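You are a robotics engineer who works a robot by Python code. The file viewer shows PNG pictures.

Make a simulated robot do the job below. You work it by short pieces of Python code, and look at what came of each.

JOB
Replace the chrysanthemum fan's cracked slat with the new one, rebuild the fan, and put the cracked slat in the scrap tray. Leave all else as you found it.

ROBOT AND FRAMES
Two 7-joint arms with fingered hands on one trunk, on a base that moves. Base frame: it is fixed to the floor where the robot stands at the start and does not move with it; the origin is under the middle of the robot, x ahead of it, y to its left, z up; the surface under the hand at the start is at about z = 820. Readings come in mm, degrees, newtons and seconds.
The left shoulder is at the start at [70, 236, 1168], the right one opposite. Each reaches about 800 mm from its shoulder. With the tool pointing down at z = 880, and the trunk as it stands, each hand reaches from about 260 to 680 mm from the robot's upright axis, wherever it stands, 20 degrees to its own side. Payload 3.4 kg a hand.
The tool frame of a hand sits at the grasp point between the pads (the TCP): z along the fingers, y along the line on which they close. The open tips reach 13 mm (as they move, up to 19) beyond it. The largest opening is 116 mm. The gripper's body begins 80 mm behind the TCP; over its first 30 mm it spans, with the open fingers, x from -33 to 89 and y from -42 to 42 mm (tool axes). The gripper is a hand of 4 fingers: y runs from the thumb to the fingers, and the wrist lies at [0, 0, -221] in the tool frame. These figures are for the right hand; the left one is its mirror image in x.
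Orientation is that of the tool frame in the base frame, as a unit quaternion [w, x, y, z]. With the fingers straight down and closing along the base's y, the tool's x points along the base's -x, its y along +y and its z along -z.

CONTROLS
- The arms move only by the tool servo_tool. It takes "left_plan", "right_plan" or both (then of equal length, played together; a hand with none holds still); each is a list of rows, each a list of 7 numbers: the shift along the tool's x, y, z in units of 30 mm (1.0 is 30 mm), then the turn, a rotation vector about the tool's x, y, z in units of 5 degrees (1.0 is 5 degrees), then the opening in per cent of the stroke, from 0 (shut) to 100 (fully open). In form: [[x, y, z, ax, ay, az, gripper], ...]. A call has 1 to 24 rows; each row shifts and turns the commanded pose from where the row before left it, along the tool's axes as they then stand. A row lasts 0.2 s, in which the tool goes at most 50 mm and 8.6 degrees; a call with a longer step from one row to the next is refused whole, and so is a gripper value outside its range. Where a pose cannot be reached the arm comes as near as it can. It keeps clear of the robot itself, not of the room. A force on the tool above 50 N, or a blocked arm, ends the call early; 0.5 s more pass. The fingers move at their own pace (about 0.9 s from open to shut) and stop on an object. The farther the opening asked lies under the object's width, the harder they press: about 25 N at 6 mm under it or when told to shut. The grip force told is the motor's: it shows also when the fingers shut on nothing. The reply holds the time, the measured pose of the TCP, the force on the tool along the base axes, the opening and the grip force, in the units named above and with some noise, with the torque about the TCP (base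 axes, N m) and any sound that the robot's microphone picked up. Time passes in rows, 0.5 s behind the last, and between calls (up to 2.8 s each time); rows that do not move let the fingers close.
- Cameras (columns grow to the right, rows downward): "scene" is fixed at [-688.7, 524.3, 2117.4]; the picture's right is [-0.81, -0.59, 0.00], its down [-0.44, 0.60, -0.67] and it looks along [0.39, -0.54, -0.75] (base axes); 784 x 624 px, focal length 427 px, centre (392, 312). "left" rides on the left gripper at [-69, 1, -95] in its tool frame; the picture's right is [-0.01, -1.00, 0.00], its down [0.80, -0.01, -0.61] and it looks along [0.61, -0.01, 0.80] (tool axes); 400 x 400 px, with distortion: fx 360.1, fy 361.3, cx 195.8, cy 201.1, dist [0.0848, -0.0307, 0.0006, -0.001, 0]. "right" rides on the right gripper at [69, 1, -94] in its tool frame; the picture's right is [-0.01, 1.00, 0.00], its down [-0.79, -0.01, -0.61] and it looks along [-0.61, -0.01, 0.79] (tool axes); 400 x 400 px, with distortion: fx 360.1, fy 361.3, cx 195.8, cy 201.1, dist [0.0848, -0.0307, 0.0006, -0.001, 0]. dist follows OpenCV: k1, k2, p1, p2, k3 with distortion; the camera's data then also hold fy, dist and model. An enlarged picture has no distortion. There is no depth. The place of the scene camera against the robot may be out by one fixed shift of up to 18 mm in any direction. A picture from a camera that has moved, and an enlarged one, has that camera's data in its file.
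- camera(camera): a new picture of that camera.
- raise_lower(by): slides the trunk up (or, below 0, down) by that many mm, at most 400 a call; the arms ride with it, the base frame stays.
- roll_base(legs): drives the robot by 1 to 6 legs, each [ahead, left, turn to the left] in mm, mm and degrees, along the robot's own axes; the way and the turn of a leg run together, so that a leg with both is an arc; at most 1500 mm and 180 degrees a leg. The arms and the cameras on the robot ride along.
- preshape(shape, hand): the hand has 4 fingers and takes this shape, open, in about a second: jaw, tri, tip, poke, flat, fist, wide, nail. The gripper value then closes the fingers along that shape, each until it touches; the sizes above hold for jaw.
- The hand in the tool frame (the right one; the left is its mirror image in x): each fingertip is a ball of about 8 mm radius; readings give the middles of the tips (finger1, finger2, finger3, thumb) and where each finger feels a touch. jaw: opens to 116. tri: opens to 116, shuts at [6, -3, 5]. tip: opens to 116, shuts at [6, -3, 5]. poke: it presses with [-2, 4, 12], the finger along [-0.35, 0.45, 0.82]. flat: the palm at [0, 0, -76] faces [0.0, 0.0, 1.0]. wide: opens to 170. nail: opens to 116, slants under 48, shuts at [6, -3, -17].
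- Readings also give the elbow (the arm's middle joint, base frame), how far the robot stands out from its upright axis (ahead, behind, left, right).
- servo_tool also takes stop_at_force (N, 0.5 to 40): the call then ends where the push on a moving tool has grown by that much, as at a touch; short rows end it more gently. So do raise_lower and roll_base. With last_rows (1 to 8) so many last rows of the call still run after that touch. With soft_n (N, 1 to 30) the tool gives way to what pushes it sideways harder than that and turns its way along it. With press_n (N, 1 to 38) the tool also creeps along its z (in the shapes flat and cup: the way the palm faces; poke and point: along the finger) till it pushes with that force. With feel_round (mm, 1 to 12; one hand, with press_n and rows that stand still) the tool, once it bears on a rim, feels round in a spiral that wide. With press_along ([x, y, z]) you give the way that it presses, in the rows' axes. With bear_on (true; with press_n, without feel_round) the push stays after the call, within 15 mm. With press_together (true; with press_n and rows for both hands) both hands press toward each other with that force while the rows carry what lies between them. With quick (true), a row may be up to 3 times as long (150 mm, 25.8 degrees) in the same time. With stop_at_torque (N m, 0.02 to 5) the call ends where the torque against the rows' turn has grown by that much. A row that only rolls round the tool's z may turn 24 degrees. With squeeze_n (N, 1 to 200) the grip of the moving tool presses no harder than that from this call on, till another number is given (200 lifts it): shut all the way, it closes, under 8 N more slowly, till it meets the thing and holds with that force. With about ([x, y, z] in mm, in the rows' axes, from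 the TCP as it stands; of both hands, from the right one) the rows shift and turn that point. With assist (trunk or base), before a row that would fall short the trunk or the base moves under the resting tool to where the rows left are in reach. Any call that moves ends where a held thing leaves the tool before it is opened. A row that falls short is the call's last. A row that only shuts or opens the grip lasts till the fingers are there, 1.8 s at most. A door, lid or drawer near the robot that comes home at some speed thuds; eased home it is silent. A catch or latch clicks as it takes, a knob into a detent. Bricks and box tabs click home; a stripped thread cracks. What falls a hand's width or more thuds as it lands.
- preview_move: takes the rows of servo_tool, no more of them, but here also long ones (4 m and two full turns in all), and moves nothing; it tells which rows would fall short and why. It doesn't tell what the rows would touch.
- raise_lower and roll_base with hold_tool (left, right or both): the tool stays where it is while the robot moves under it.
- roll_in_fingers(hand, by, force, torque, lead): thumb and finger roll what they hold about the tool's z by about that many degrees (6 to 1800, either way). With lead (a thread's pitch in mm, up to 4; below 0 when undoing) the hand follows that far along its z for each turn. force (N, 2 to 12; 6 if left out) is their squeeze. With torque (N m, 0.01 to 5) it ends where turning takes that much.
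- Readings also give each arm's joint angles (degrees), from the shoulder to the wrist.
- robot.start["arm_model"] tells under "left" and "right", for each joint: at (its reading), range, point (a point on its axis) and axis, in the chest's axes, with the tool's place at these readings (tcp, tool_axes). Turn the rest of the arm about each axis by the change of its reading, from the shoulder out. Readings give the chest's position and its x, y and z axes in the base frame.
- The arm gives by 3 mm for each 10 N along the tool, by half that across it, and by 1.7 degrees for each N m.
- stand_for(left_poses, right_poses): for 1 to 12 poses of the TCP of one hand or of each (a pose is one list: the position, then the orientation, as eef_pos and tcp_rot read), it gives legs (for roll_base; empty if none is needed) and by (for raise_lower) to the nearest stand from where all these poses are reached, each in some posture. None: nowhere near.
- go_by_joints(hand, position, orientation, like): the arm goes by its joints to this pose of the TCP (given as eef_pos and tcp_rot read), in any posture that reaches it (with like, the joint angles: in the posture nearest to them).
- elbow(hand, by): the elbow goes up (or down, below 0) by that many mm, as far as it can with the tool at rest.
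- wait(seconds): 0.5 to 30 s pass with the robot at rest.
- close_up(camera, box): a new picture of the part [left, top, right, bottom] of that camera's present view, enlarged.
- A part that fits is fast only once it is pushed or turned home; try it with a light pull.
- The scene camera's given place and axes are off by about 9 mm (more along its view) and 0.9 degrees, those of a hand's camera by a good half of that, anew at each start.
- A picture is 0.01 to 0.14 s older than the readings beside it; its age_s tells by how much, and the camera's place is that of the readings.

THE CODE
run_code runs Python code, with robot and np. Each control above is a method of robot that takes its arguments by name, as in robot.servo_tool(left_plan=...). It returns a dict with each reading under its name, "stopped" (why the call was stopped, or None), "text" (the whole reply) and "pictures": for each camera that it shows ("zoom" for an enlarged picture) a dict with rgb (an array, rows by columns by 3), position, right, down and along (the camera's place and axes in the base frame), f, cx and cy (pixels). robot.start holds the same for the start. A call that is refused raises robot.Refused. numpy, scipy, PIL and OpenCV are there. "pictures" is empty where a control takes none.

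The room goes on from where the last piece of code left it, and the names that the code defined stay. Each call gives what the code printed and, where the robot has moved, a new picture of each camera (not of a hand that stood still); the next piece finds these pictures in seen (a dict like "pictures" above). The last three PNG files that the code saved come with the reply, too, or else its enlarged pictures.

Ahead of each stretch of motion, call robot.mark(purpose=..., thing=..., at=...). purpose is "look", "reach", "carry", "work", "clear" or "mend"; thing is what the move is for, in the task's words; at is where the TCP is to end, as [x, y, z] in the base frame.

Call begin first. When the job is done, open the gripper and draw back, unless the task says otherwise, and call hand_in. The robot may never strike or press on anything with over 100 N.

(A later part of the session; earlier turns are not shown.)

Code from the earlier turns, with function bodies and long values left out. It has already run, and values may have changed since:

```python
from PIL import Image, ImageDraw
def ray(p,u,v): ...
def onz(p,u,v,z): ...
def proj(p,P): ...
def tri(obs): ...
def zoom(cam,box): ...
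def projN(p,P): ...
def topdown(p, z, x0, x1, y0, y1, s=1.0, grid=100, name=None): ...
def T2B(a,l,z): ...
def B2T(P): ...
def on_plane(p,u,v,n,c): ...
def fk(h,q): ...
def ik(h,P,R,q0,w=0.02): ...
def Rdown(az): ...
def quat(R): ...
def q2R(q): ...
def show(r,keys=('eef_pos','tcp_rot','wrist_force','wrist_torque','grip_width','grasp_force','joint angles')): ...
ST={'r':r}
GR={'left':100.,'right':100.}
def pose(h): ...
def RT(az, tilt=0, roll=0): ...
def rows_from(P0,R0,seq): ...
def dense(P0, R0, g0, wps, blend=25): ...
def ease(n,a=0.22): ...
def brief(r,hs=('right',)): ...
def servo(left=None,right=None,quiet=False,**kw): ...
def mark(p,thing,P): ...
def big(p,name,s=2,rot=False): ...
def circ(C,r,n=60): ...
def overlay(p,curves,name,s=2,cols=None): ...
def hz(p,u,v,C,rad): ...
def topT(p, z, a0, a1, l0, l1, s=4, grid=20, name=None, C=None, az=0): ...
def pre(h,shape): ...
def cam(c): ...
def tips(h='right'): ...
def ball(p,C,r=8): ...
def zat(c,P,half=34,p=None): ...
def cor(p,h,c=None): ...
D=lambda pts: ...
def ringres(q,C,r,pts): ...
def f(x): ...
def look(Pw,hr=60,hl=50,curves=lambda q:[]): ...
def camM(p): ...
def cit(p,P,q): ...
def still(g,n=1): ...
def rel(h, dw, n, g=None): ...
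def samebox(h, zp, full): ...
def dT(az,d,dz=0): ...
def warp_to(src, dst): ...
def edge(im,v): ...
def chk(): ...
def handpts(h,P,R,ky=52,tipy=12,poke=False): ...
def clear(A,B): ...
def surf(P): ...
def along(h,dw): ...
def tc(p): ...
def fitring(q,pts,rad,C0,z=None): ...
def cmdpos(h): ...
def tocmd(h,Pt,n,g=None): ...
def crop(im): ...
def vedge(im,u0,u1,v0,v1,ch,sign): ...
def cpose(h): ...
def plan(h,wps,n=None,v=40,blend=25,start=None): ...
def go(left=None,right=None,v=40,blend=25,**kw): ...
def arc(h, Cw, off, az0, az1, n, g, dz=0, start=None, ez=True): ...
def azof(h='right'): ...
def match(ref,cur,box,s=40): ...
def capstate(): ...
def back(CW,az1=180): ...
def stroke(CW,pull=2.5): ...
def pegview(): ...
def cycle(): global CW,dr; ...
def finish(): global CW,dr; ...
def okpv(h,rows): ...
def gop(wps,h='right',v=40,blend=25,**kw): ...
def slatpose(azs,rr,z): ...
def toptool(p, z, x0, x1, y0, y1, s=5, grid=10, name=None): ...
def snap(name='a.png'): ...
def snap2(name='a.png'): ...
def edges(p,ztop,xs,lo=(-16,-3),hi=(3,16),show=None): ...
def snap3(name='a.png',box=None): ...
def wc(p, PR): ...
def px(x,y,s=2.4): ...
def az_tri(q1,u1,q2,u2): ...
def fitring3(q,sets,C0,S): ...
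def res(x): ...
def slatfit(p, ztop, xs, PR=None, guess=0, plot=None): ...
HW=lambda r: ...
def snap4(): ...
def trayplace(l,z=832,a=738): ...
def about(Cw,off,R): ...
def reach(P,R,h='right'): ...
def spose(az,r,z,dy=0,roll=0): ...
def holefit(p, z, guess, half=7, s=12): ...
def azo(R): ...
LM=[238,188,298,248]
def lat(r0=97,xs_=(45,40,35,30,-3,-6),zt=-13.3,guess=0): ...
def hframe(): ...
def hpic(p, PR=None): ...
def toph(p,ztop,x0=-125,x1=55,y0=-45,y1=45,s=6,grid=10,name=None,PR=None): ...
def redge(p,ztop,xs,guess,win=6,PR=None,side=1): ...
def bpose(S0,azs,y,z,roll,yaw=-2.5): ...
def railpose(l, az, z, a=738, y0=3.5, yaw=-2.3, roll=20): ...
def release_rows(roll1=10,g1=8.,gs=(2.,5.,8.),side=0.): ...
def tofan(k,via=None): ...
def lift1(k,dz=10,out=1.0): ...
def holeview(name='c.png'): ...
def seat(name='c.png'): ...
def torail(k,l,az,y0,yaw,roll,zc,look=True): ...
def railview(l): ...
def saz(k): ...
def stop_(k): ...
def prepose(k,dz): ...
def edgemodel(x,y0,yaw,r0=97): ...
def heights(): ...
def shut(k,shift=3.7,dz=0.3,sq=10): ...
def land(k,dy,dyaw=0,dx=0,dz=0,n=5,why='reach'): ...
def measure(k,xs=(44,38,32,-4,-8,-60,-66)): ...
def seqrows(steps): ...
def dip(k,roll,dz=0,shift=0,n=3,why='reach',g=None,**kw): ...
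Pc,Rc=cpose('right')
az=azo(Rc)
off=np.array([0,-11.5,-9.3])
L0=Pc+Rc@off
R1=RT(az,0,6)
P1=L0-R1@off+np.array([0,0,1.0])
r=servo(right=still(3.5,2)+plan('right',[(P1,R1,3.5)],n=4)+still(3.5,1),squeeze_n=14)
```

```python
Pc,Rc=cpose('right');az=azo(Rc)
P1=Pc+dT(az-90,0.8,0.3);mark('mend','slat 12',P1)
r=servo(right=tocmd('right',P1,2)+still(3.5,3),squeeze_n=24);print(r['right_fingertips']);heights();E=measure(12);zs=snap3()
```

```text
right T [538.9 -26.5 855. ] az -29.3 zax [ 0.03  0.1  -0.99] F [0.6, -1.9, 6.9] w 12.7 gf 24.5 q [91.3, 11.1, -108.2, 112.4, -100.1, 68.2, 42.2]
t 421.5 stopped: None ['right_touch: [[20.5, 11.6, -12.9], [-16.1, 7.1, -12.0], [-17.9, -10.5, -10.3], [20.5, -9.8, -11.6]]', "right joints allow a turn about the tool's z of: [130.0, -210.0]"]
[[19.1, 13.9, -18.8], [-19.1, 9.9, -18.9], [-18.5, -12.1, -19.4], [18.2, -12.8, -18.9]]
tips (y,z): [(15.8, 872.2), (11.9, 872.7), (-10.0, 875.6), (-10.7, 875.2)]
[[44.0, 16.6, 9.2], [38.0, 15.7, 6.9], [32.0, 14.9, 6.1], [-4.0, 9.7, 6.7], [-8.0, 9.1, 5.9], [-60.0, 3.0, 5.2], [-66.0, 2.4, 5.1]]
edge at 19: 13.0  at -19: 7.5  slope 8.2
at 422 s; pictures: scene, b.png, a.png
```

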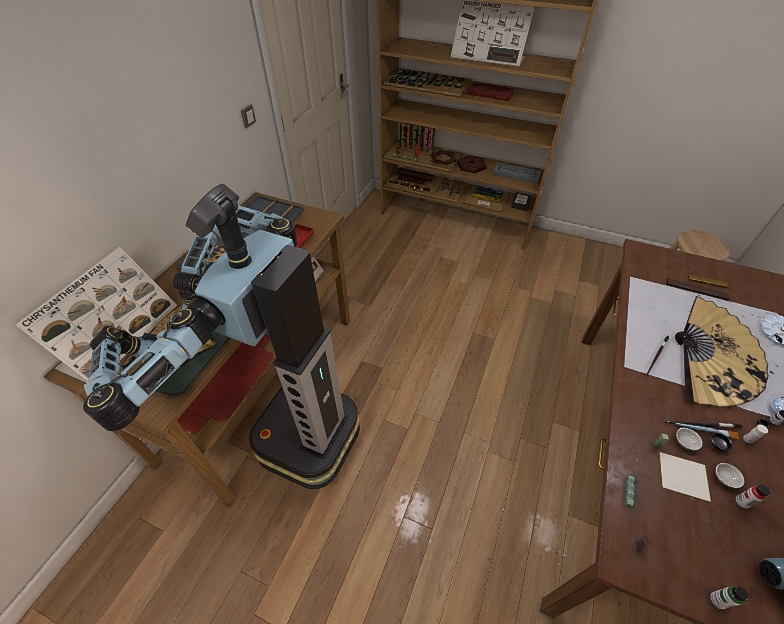

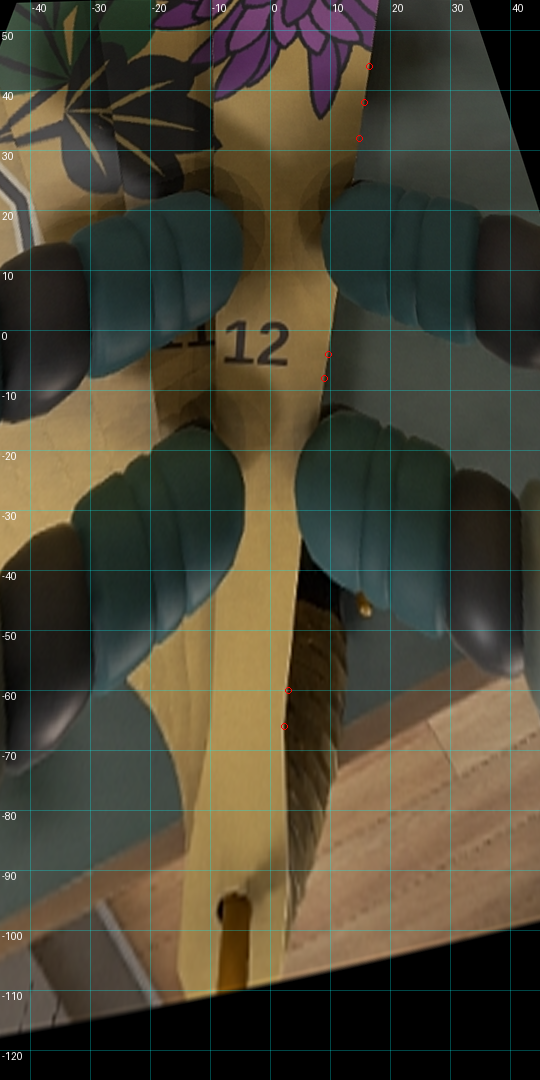

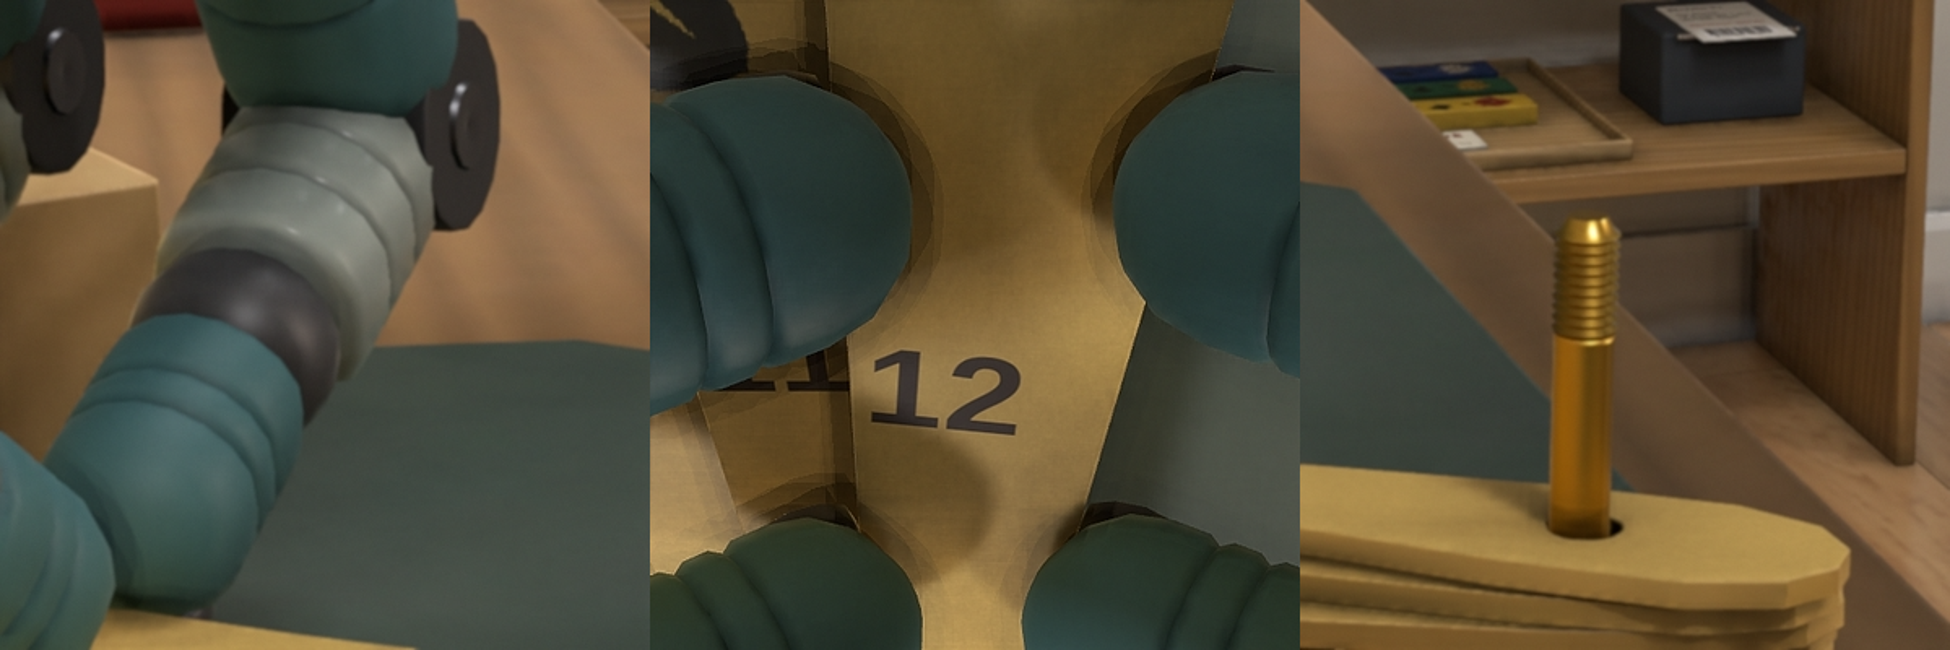

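```python
P,R=pose('right');az=azo(R)
tg=P+dT(az-90,0.3,5.0);mark('carry','slat 12',tg)
r=servo(right=tocmd('right',tg,3)+still(3.5,2),squeeze_n=9,stop_at_force=12);print(r['right_fingertips']);heights()
zs=snap3();toph(cam('right'),872,name='b.png');
LM2=[222,150,302,230]
z=zoom('left',[255,140,335,220]);Image.fromarray(z['rgb'][::-1,::-1]).resize((800,800),Image.BICUBIC).save('c.png');print(LM)
```

```text
right T [538.5  -26.92 860.9 ] az -28.9 zax [ 0.02  0.11 -0.99] F [-0.2, -2.3, 1.5] w 9.5 gf 9.5 q [91.7, 11.6, -107.6, 112.9, -99.4, 68.5, 41.7]
t 423.1 stopped: None ['right_touch: [[22.1, 13.2, -8.5], -, -, [21.3, -9.8, -10.2]]', "right joints allow a turn about the tool's z of: [130.0, -210.0]"]
[[18.9, 14.7, -16.7], [-19.3, 7.4, -20.6], [-18.9, -7.6, -22.2], [18.2, -12.8, -18.9]]
tips (y,z): [(16.4, 875.8), (9.6, 880.7), (-5.2, 883.9), (-10.7, 880.9)]
[238, 188, 298, 248]
at 423 s; pictures: scene, right, a.png, b.png, c.png
```

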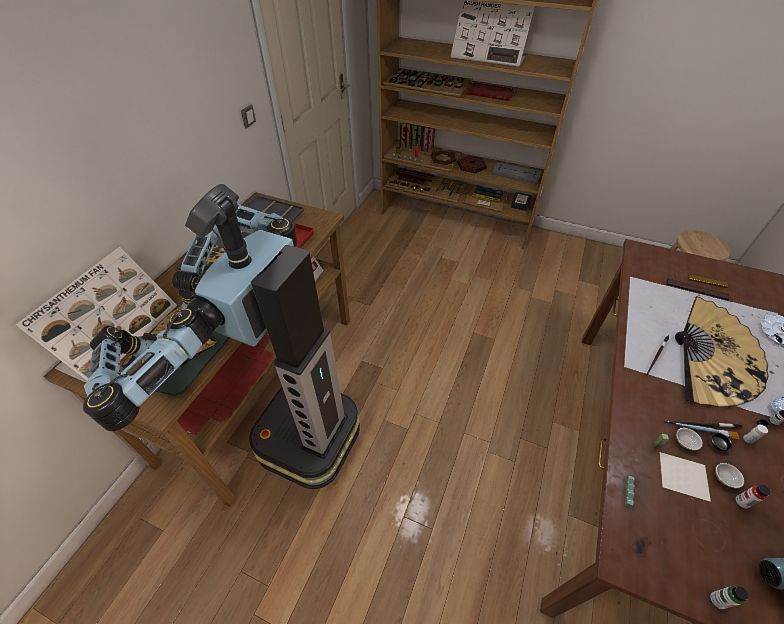

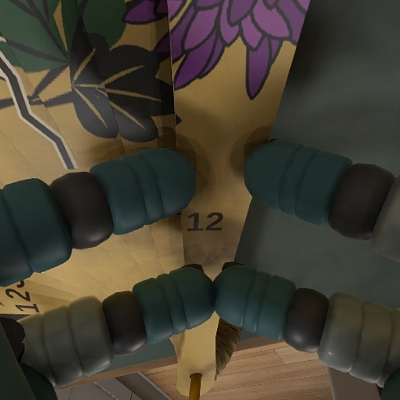

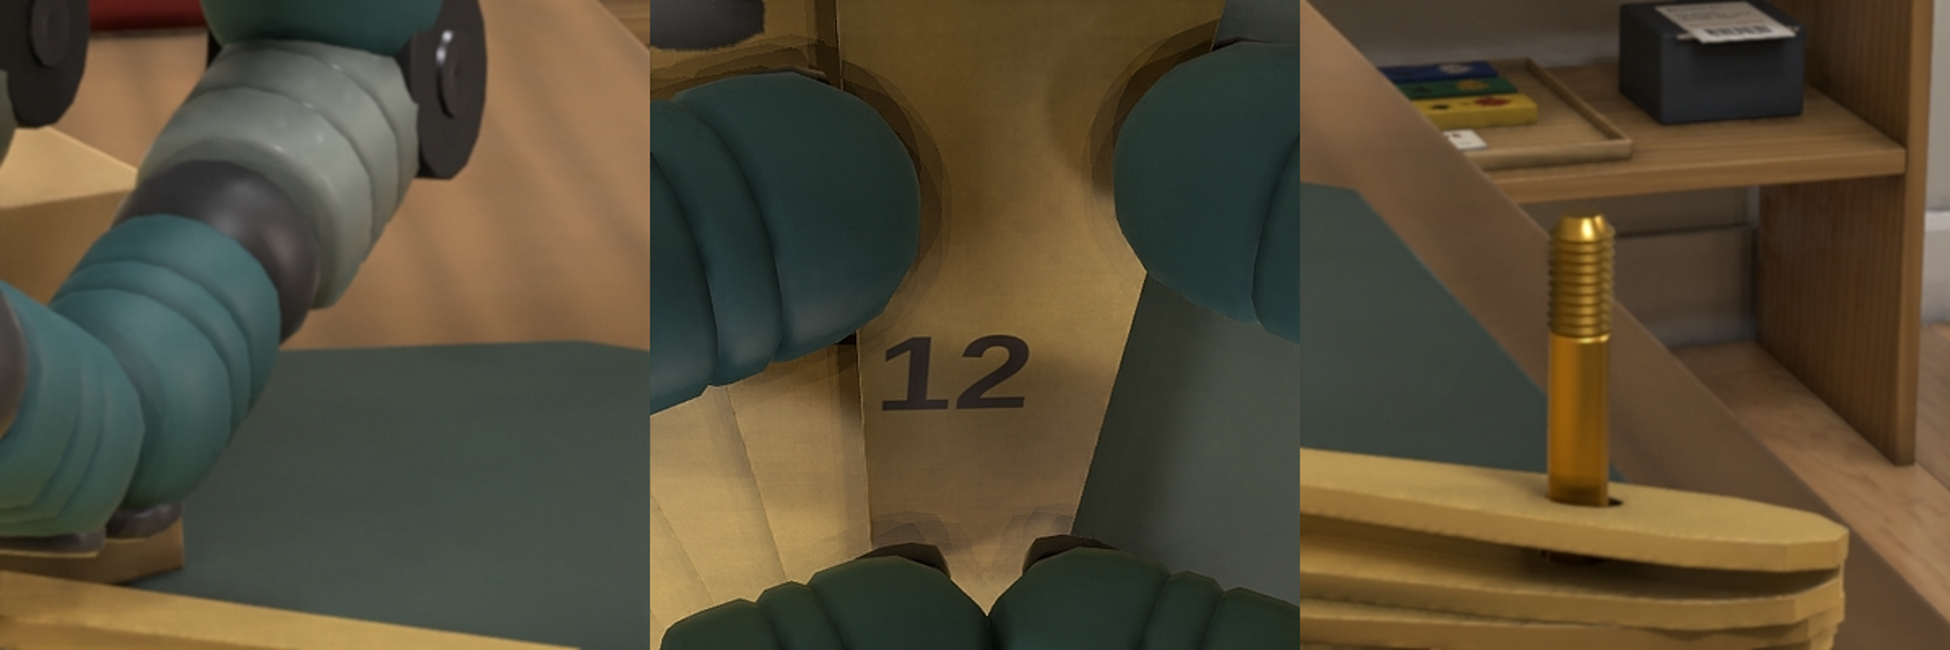

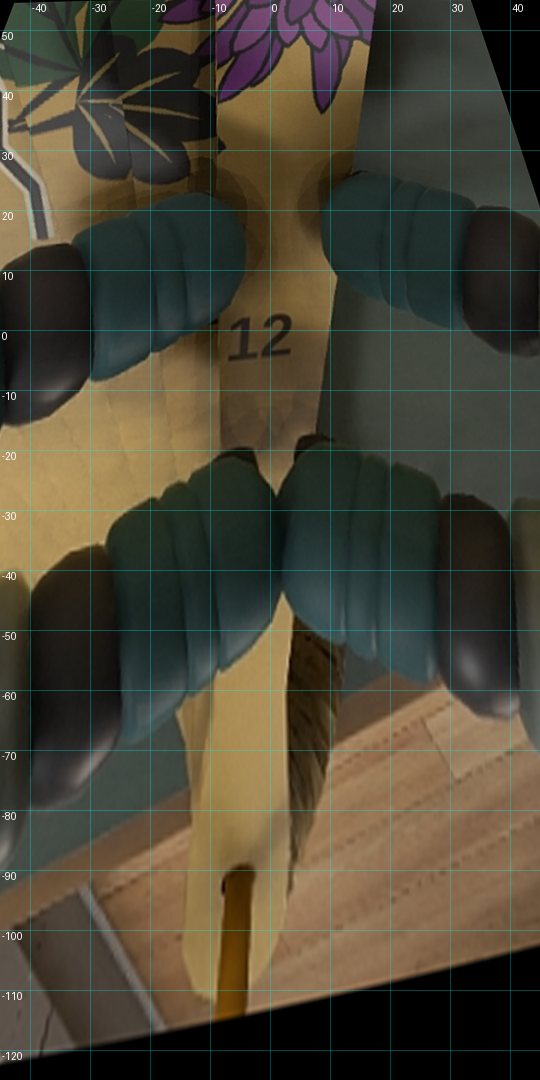

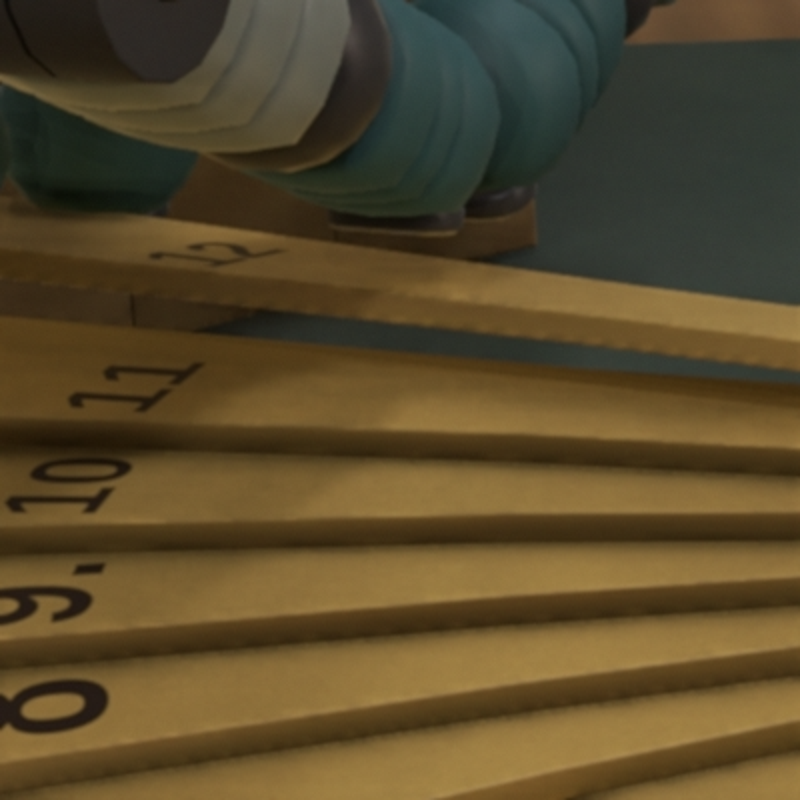

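```python
P,R=pose('right');az=azo(R)
# now: right edge 13.0 at x=19; wanted 8.5, with the hand turned 3.7 deg to the left
G0=5.5;ROLL=21;YAW=8.2;Y0=-5.5
Rt=RT(az+3.7,0,ROLL);Pt=P*np.array([1,1,0])+dT(az-90,13.0-8.5+1.2,stop_(12)-14.2)+dT(az,-1)
mark('mend','slat 12',Pt)
Pa=P+np.array([0,0,-2.5]);Pb=Pt+np.array([0,0,9.])
rows=rows_from(*cpose('right'),[(Pa,R,3.5),(Pa,R,19),(Pa+np.array([0,0,4.]),R,19)])
rows+=plan('right',[(Pb,Rt,5.5)],n=4,start=(Pa+np.array([0,0,4.]),R))
for r_,g in zip(rows[3:],[19,19,5.5,5.5]):r_[6]=float(g)
r=servo(right=rows,stop_at_force=15);print(r['right_fingertips']);heights()
E=measure(12,(40,34,28,22,-12,-18,-70));zs=snap3()
```

```text
right T [535.11 -31.08 863.3 ] az -25.2 zax [ 0.08  0.35 -0.93] F [-0.3, 0.0, 0.3] w 9.6 gf 4.8 q [90.5, 22.5, -110.5, 125.7, -117.5, 57.8, 46.2]
t 425.7 stopped: None ["right joints allow a turn about the tool's z of: [180.0, -260.0]"]
[[19.8, 12.6, -18.9], [-19.3, 11.6, -18.1], [-19.5, -12.1, -18.7], [19.0, -12.0, -18.1]]
tips (y,z): [(18.5, 876.4), (17.3, 876.1), (-4.6, 885.1), (-4.7, 884.5)]
[[40.0, 13.3, 7.2], [34.0, 12.0, 5.4], [28.0, 10.8, 5.1], [22.0, 9.6, 4.1], [-12.0, 2.0, 4.5], [-18.0, 0.7, 5.7], [-70.0, -8.2, 3.5]]
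edge at 19: 8.8  at -19: 0.5  slope 12.3
at 426 s; pictures: scene, right, b.png, a.png
```

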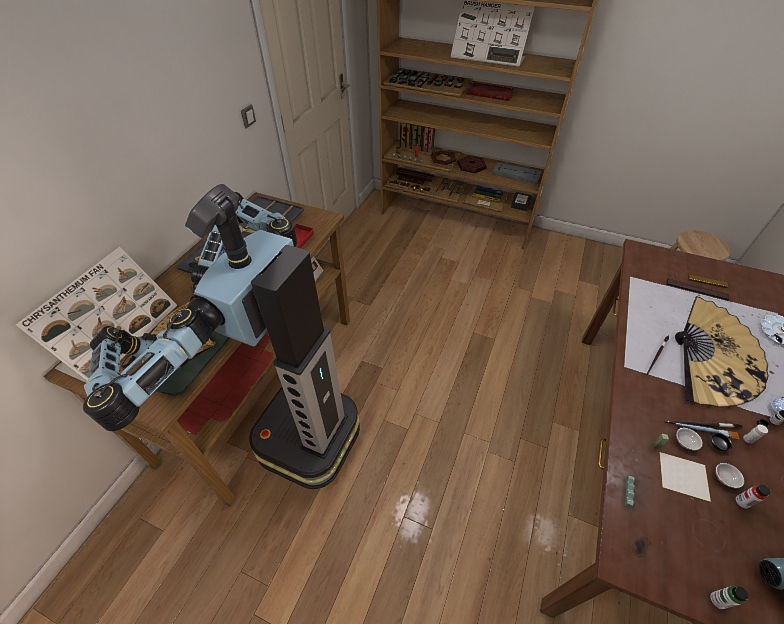

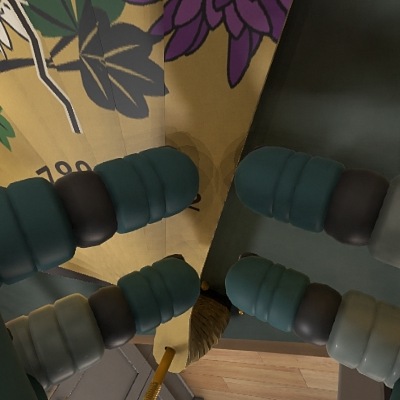

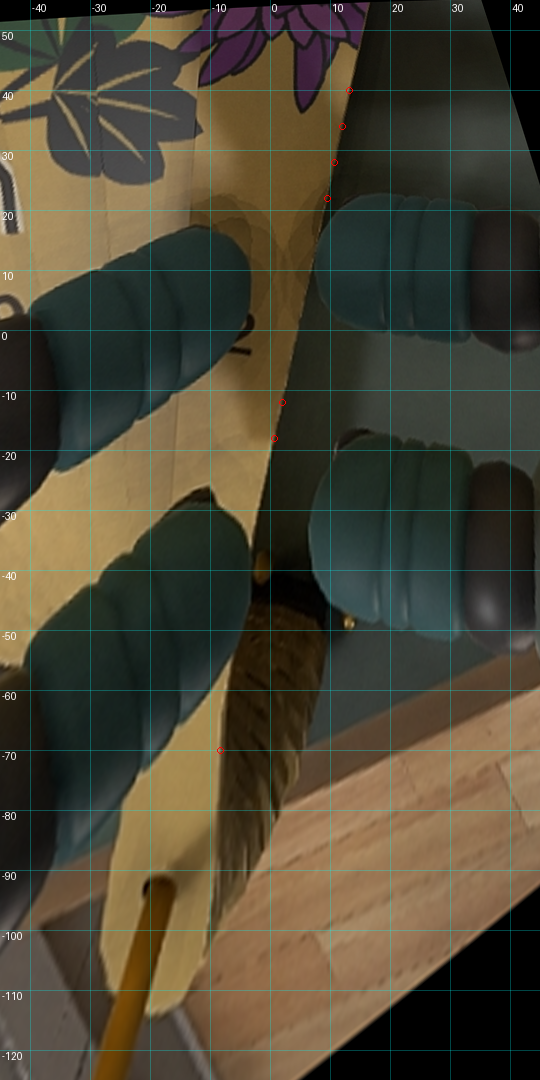

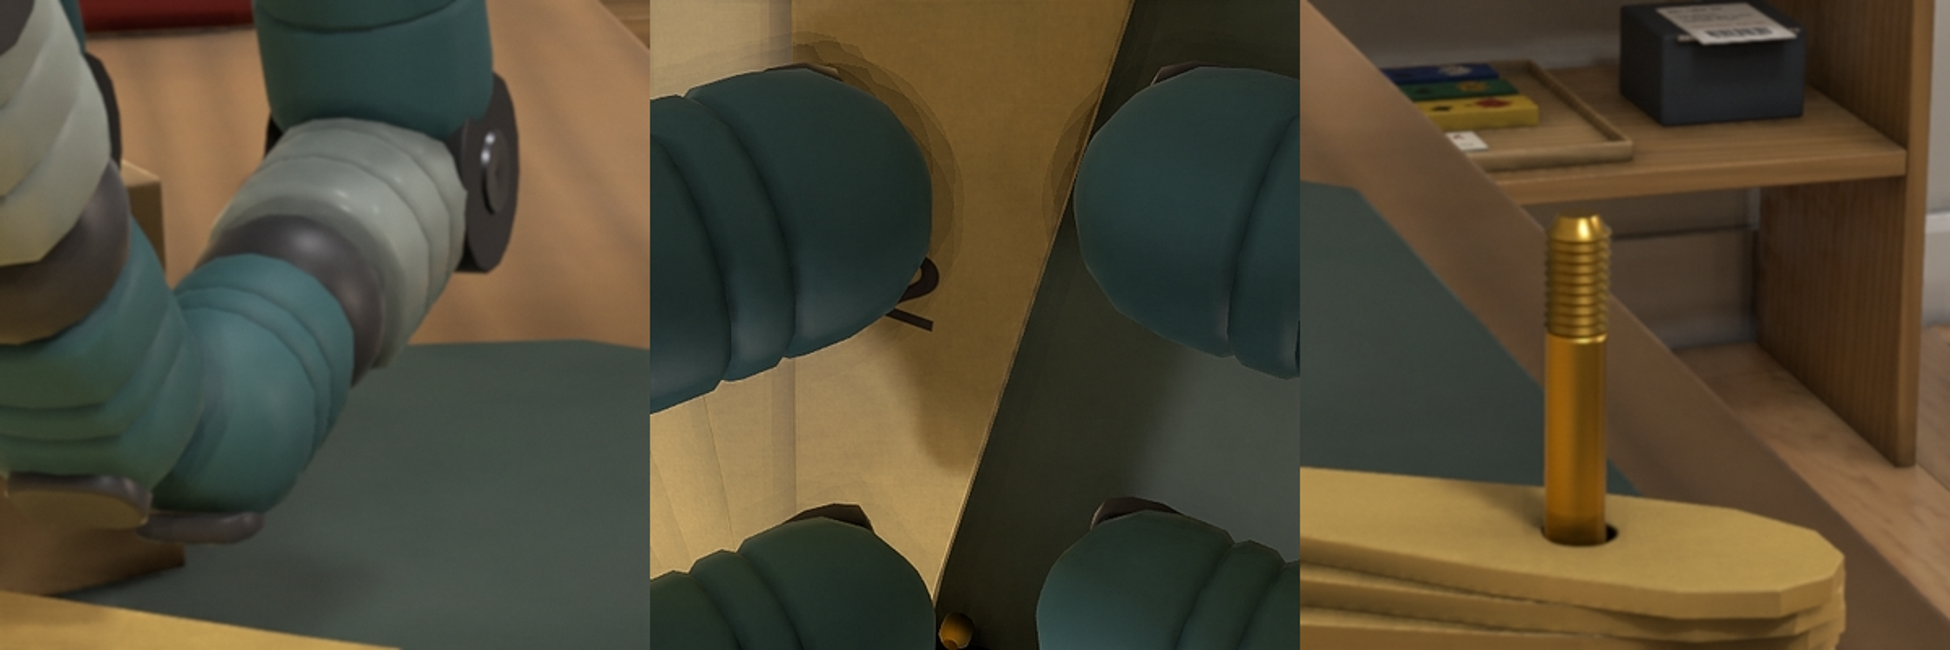

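```python
def land(k,dy,dyaw=0,dx=0,dz=0,n=4,why='reach'):
    P,R=pose('right');az=azo(R)
    Pt=P*np.array([1,1,0])+dT(az-90,dy,stop_(k)-14.2+dz)+dT(az,dx);Rt=RT(az+dyaw,0,ROLL)
    mark(why,'slat %d'%k,Pt)
    rows=plan('right',[(Pt,Rt,G0)],n=n)
    for r_ in rows:r_[6]=G0
    r=servo(right=rows,stop_at_force=15);print(r['right_fingertips']);heights();return r
r=land(12,-1.0,why='mend');E=measure(12);zs=snap3()
```

```text
right T [535.54 -30.97 855.5 ] az -25.5 zax [ 0.08  0.35 -0.93] F [-1.7, -1.0, 6.0] w 7.4 gf 0.1 q [89.4, 22.2, -111.3, 125.1, -119.5, 57.3, 46.7]
t 427.0 stopped: None ['right_touch: [[19.5, 4.8, -13.9], -, [-18.9, -8.4, -8.9], [17.1, -8.0, -9.0]]', "right joints allow a turn about the tool's z of: [180.0, -240.0]"]
[[18.5, 11.6, -17.1], [-19.3, 11.6, -18.1], [-19.1, -10.9, -17.6], [19.1, -10.8, -18.4]]
tips (y,z): [(17.0, 867.3), (17.4, 868.2), (-3.8, 875.8), (-3.4, 876.6)]
[[44.0, 14.9, 7.5], [38.0, 13.6, 7.7], [32.0, 12.2, 7.0], [-4.0, 4.5, 4.5], [-8.0, 3.6, 4.1], [-60.0, -6.4, 4.6], [-66.0, -7.4, 3.5]]
edge at 19: 9.5  at -19: 1.2  slope 12.2
at 427 s; pictures: scene, right, b.png, a.png
```

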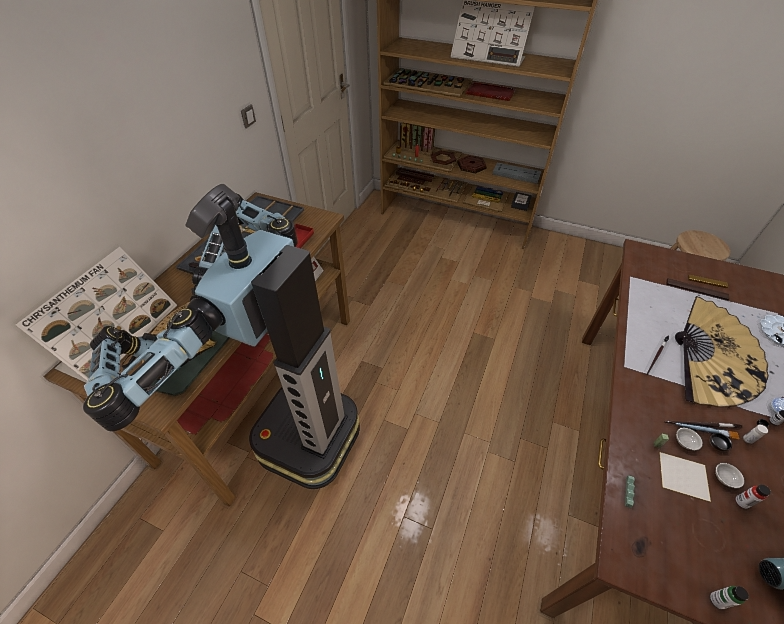

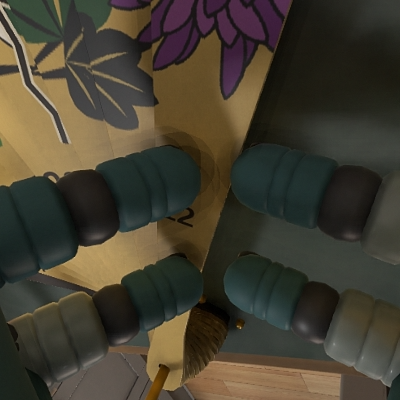

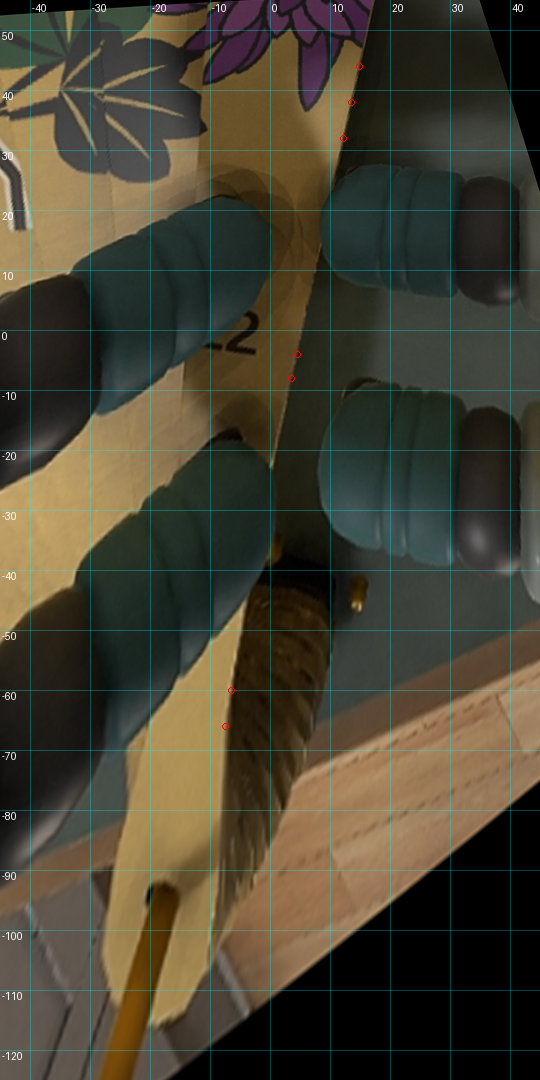

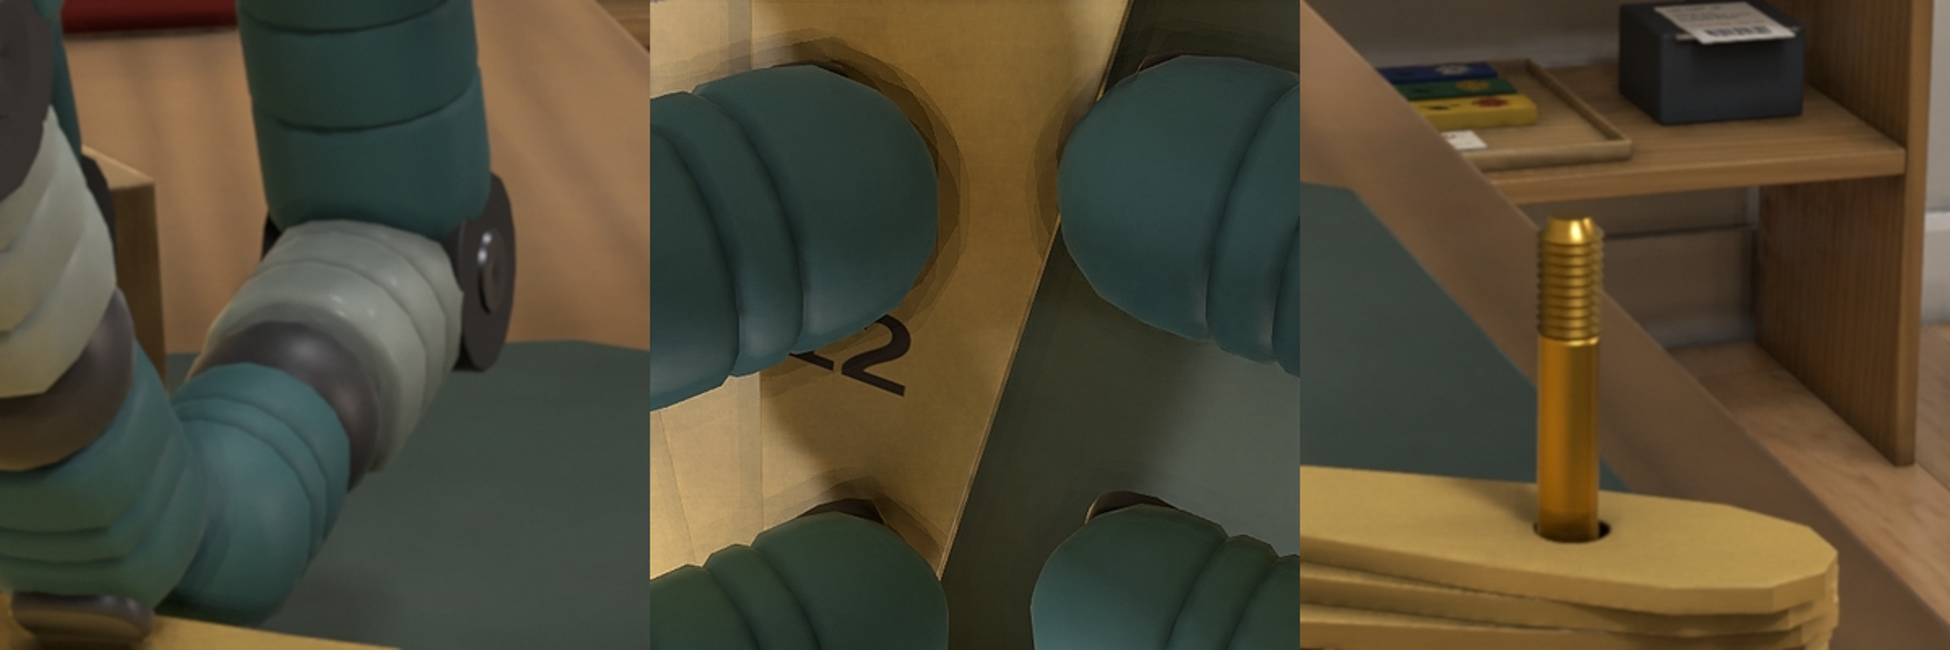

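```python
def shut(k,extra=0.,roll=22.5,sq=12,dz=0,why='reach'):
    Pc,Rc=cpose('right');az=azo(Rc)
    L0=Pc+Rc@np.array([0,-8.3,-9.]);R1=RT(az,0,roll);P1=L0-R1@np.array([0,-2.05,-10.])+dT(az-90,-extra,dz)
    mark(why,'slat %d'%k,P1);print('shift',((P1-Pc)@dT(az-90,1)).round(1),(P1-Pc)[2].round(1))
    rows=plan('right',[(P1,R1,0)],n=4)
    for r_,g in zip(rows,[5.5,2.5,0,0]):r_[6]=float(g)
    r=servo(right=rows+still(0,3),squeeze_n=sq);print(r['right_fingertips']);heights();return r
r=shut(12,-0.3,dz=-0.5,why='mend');E=measure(12);zs=snap3()
```

```text
shift -6.1 0.9
right T [537.27 -29.2  855.8 ] az -26.0 zax [ 0.09  0.36 -0.93] F [-2.0, -5.7, 2.8] w 0.0 gf 12.3 q [89.0, 22.1, -111.1, 125.0, -120.4, 57.3, 47.7]
t 429.2 stopped: stopped in row 7 (right hand): the held thing left the tool; the commanded pose is now the measured one ['right_touch: [[19.7, 4.4, -13.9], -, -, -]', "right joints allow a turn about the tool's z of: [180.0, -250.0]", 'stopped in row 7 (right hand): the held thing left the tool; the commanded pose is now the measured one']
[[19.7, 7.0, -18.7], [-19.0, 5.4, -19.9], [-19.3, -6.1, -19.9], [18.9, -5.0, -20.4]]
tips (y,z): [(13.5, 870.6), (12.4, 872.2), (1.8, 876.5), (3.0, 876.6)]
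[[44.0, 15.9, 7.3], [38.0, 14.7, 7.6], [32.0, 13.5, 5.1], [-4.0, 5.9, 4.2], [-8.0, 5.1, 4.6], [-60.0, -4.3, 4.1], [-66.0, -5.2, 3.8]]
edge at 19: 10.7  at -19: 2.8  slope 11.8
at 429 s; pictures: scene, right, b.png, a.png
```

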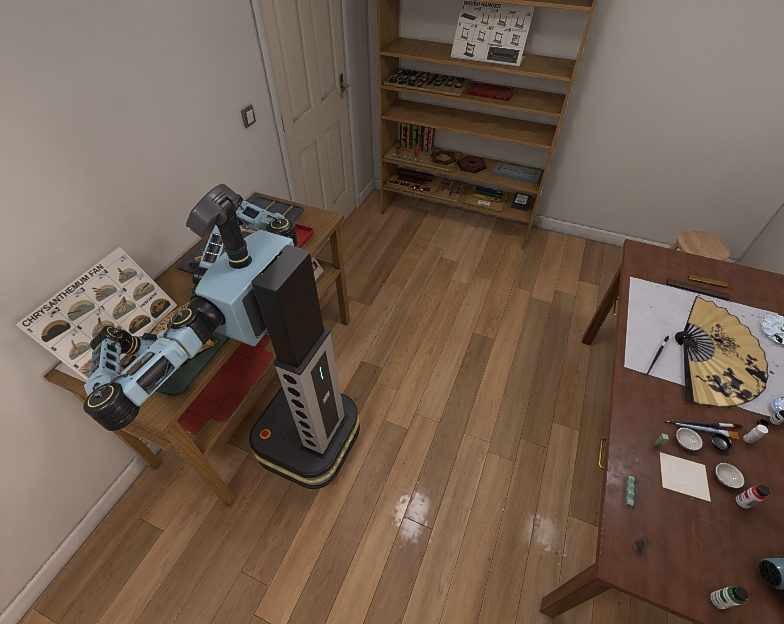

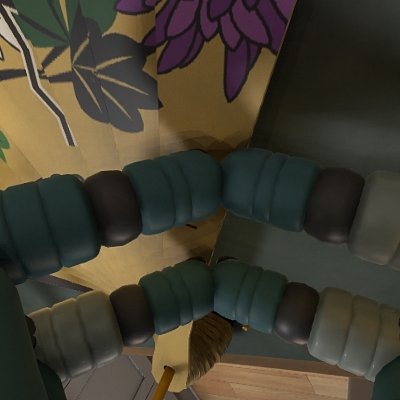

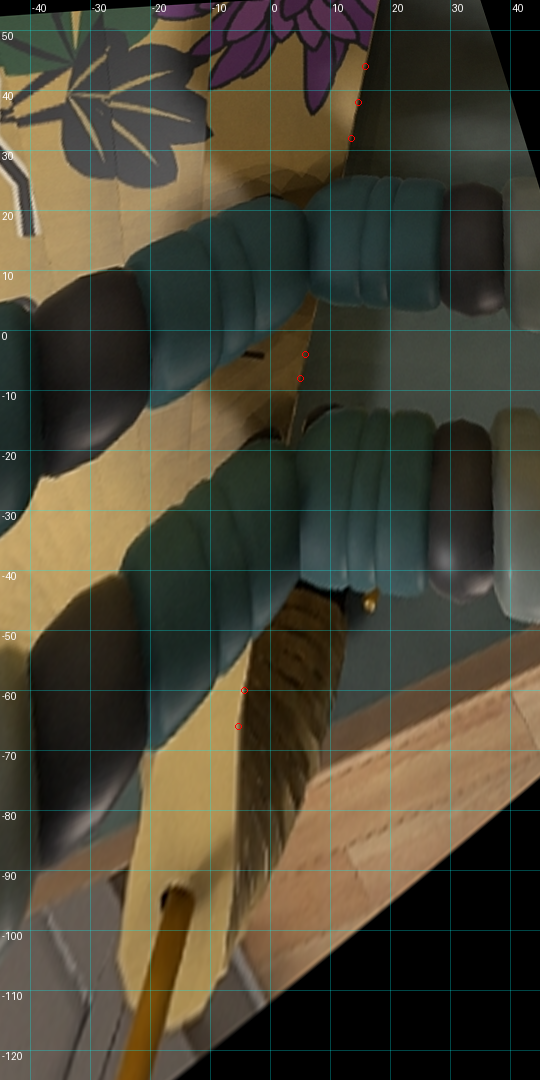

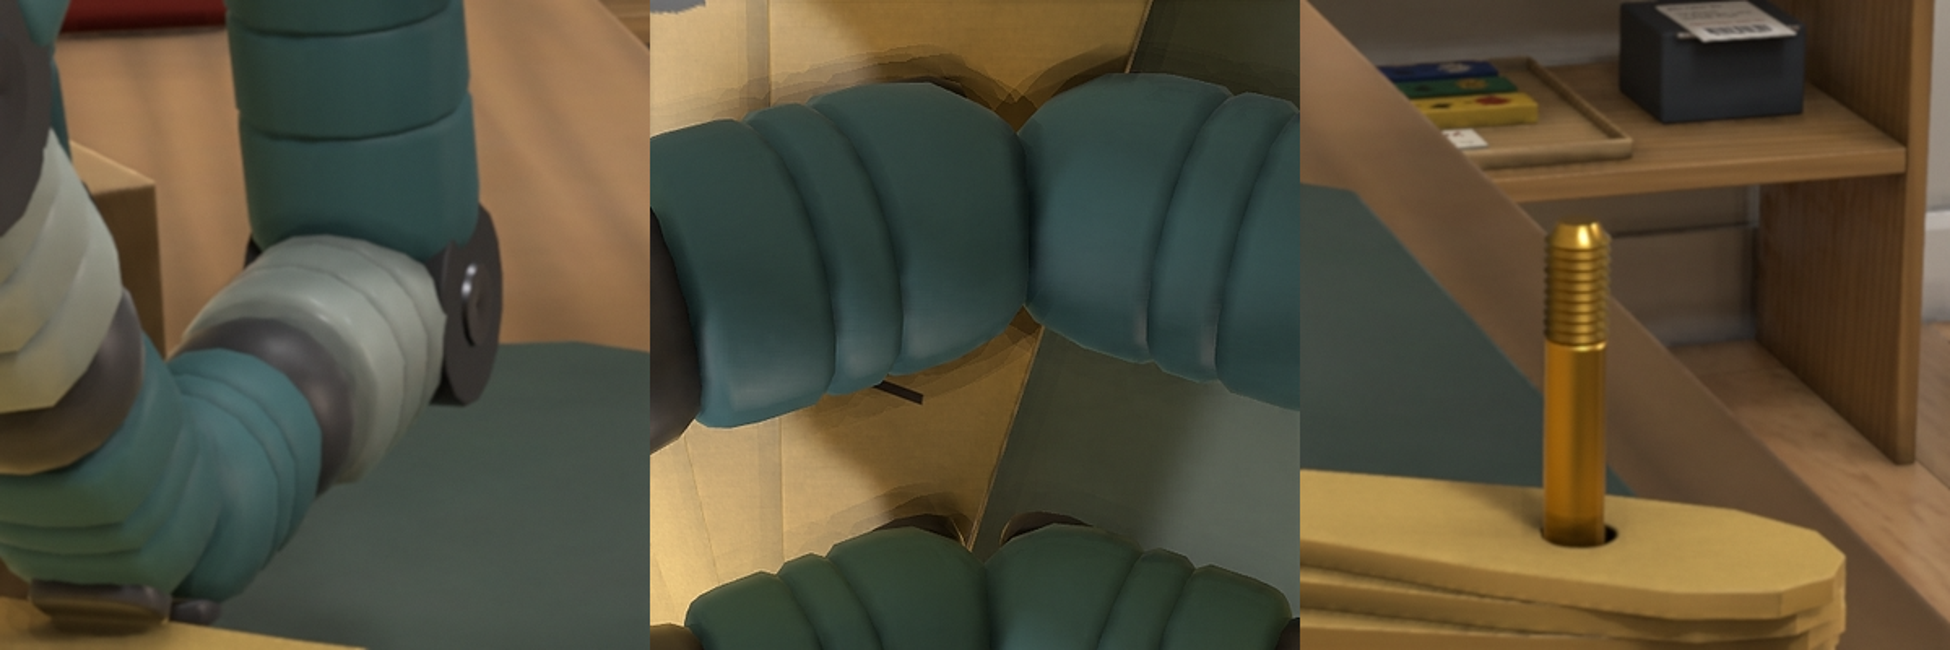

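```python
def climb(k,shift=1.8,dz=-1.6,rise=2.2,why='reach',roll=7):
    Pc,Rc=cpose('right');az=azo(Rc);print('cmd-act',((Pc-pose('right')[0])@dT(az-90,1)).round(1),(Pc-pose('right')[0])[2].round(1))
    off=np.array([0,-2.5,-11.5]);L0=Pc+Rc@off;R1=RT(az,0,roll);P1=L0-R1@off+dT(az-90,-shift,dz);P2=P1+np.array([0,0,rise])
    mark(why,'slat %d'%k,P2)
    rows=plan('right',[(P1,R1,0)],n=4)+plan('right',[(P2,R1,0)],n=2,start=(P1,R1))+still(0,2)
    r=servo(right=rows);print(r['right_fingertips']);heights();return r
r=climb(12,why='mend');E=measure(12);zs=snap3()
```

```text
cmd-act -1.7 -0.5
right T [535.43 -30.54 855.1 ] az -25.7 zax [ 0.03  0.13 -0.99] F [-2.4, -6.7, 1.7] w 0.0 gf 12.3 q [91.0, 12.8, -108.3, 114.4, -101.5, 67.4, 39.3]
t 430.9 stopped: None ['right_touch: [[20.8, 6.7, -13.0], -, -, -]', "right joints allow a turn about the tool's z of: [160.0, -210.0]"]
[[19.1, 6.4, -18.0], [-18.2, 4.9, -18.6], [-19.3, -5.2, -20.2], [18.5, -3.9, -19.8]]
tips (y,z): [(8.7, 872.1), (7.2, 873.0), (-2.6, 875.9), (-1.3, 875.2)]
[[44.0, 13.3, 11.1], [38.0, 12.1, 9.8], [32.0, 10.8, 8.0], [-4.0, 3.3, 5.6], [-8.0, 2.5, 4.9], [-60.0, -7.0, 6.4], [-66.0, -7.9, 5.0]]
edge at 19: 8.1  at -19: 0.2  slope 11.8
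at 431 s; pictures: scene, right, b.png, a.png
```

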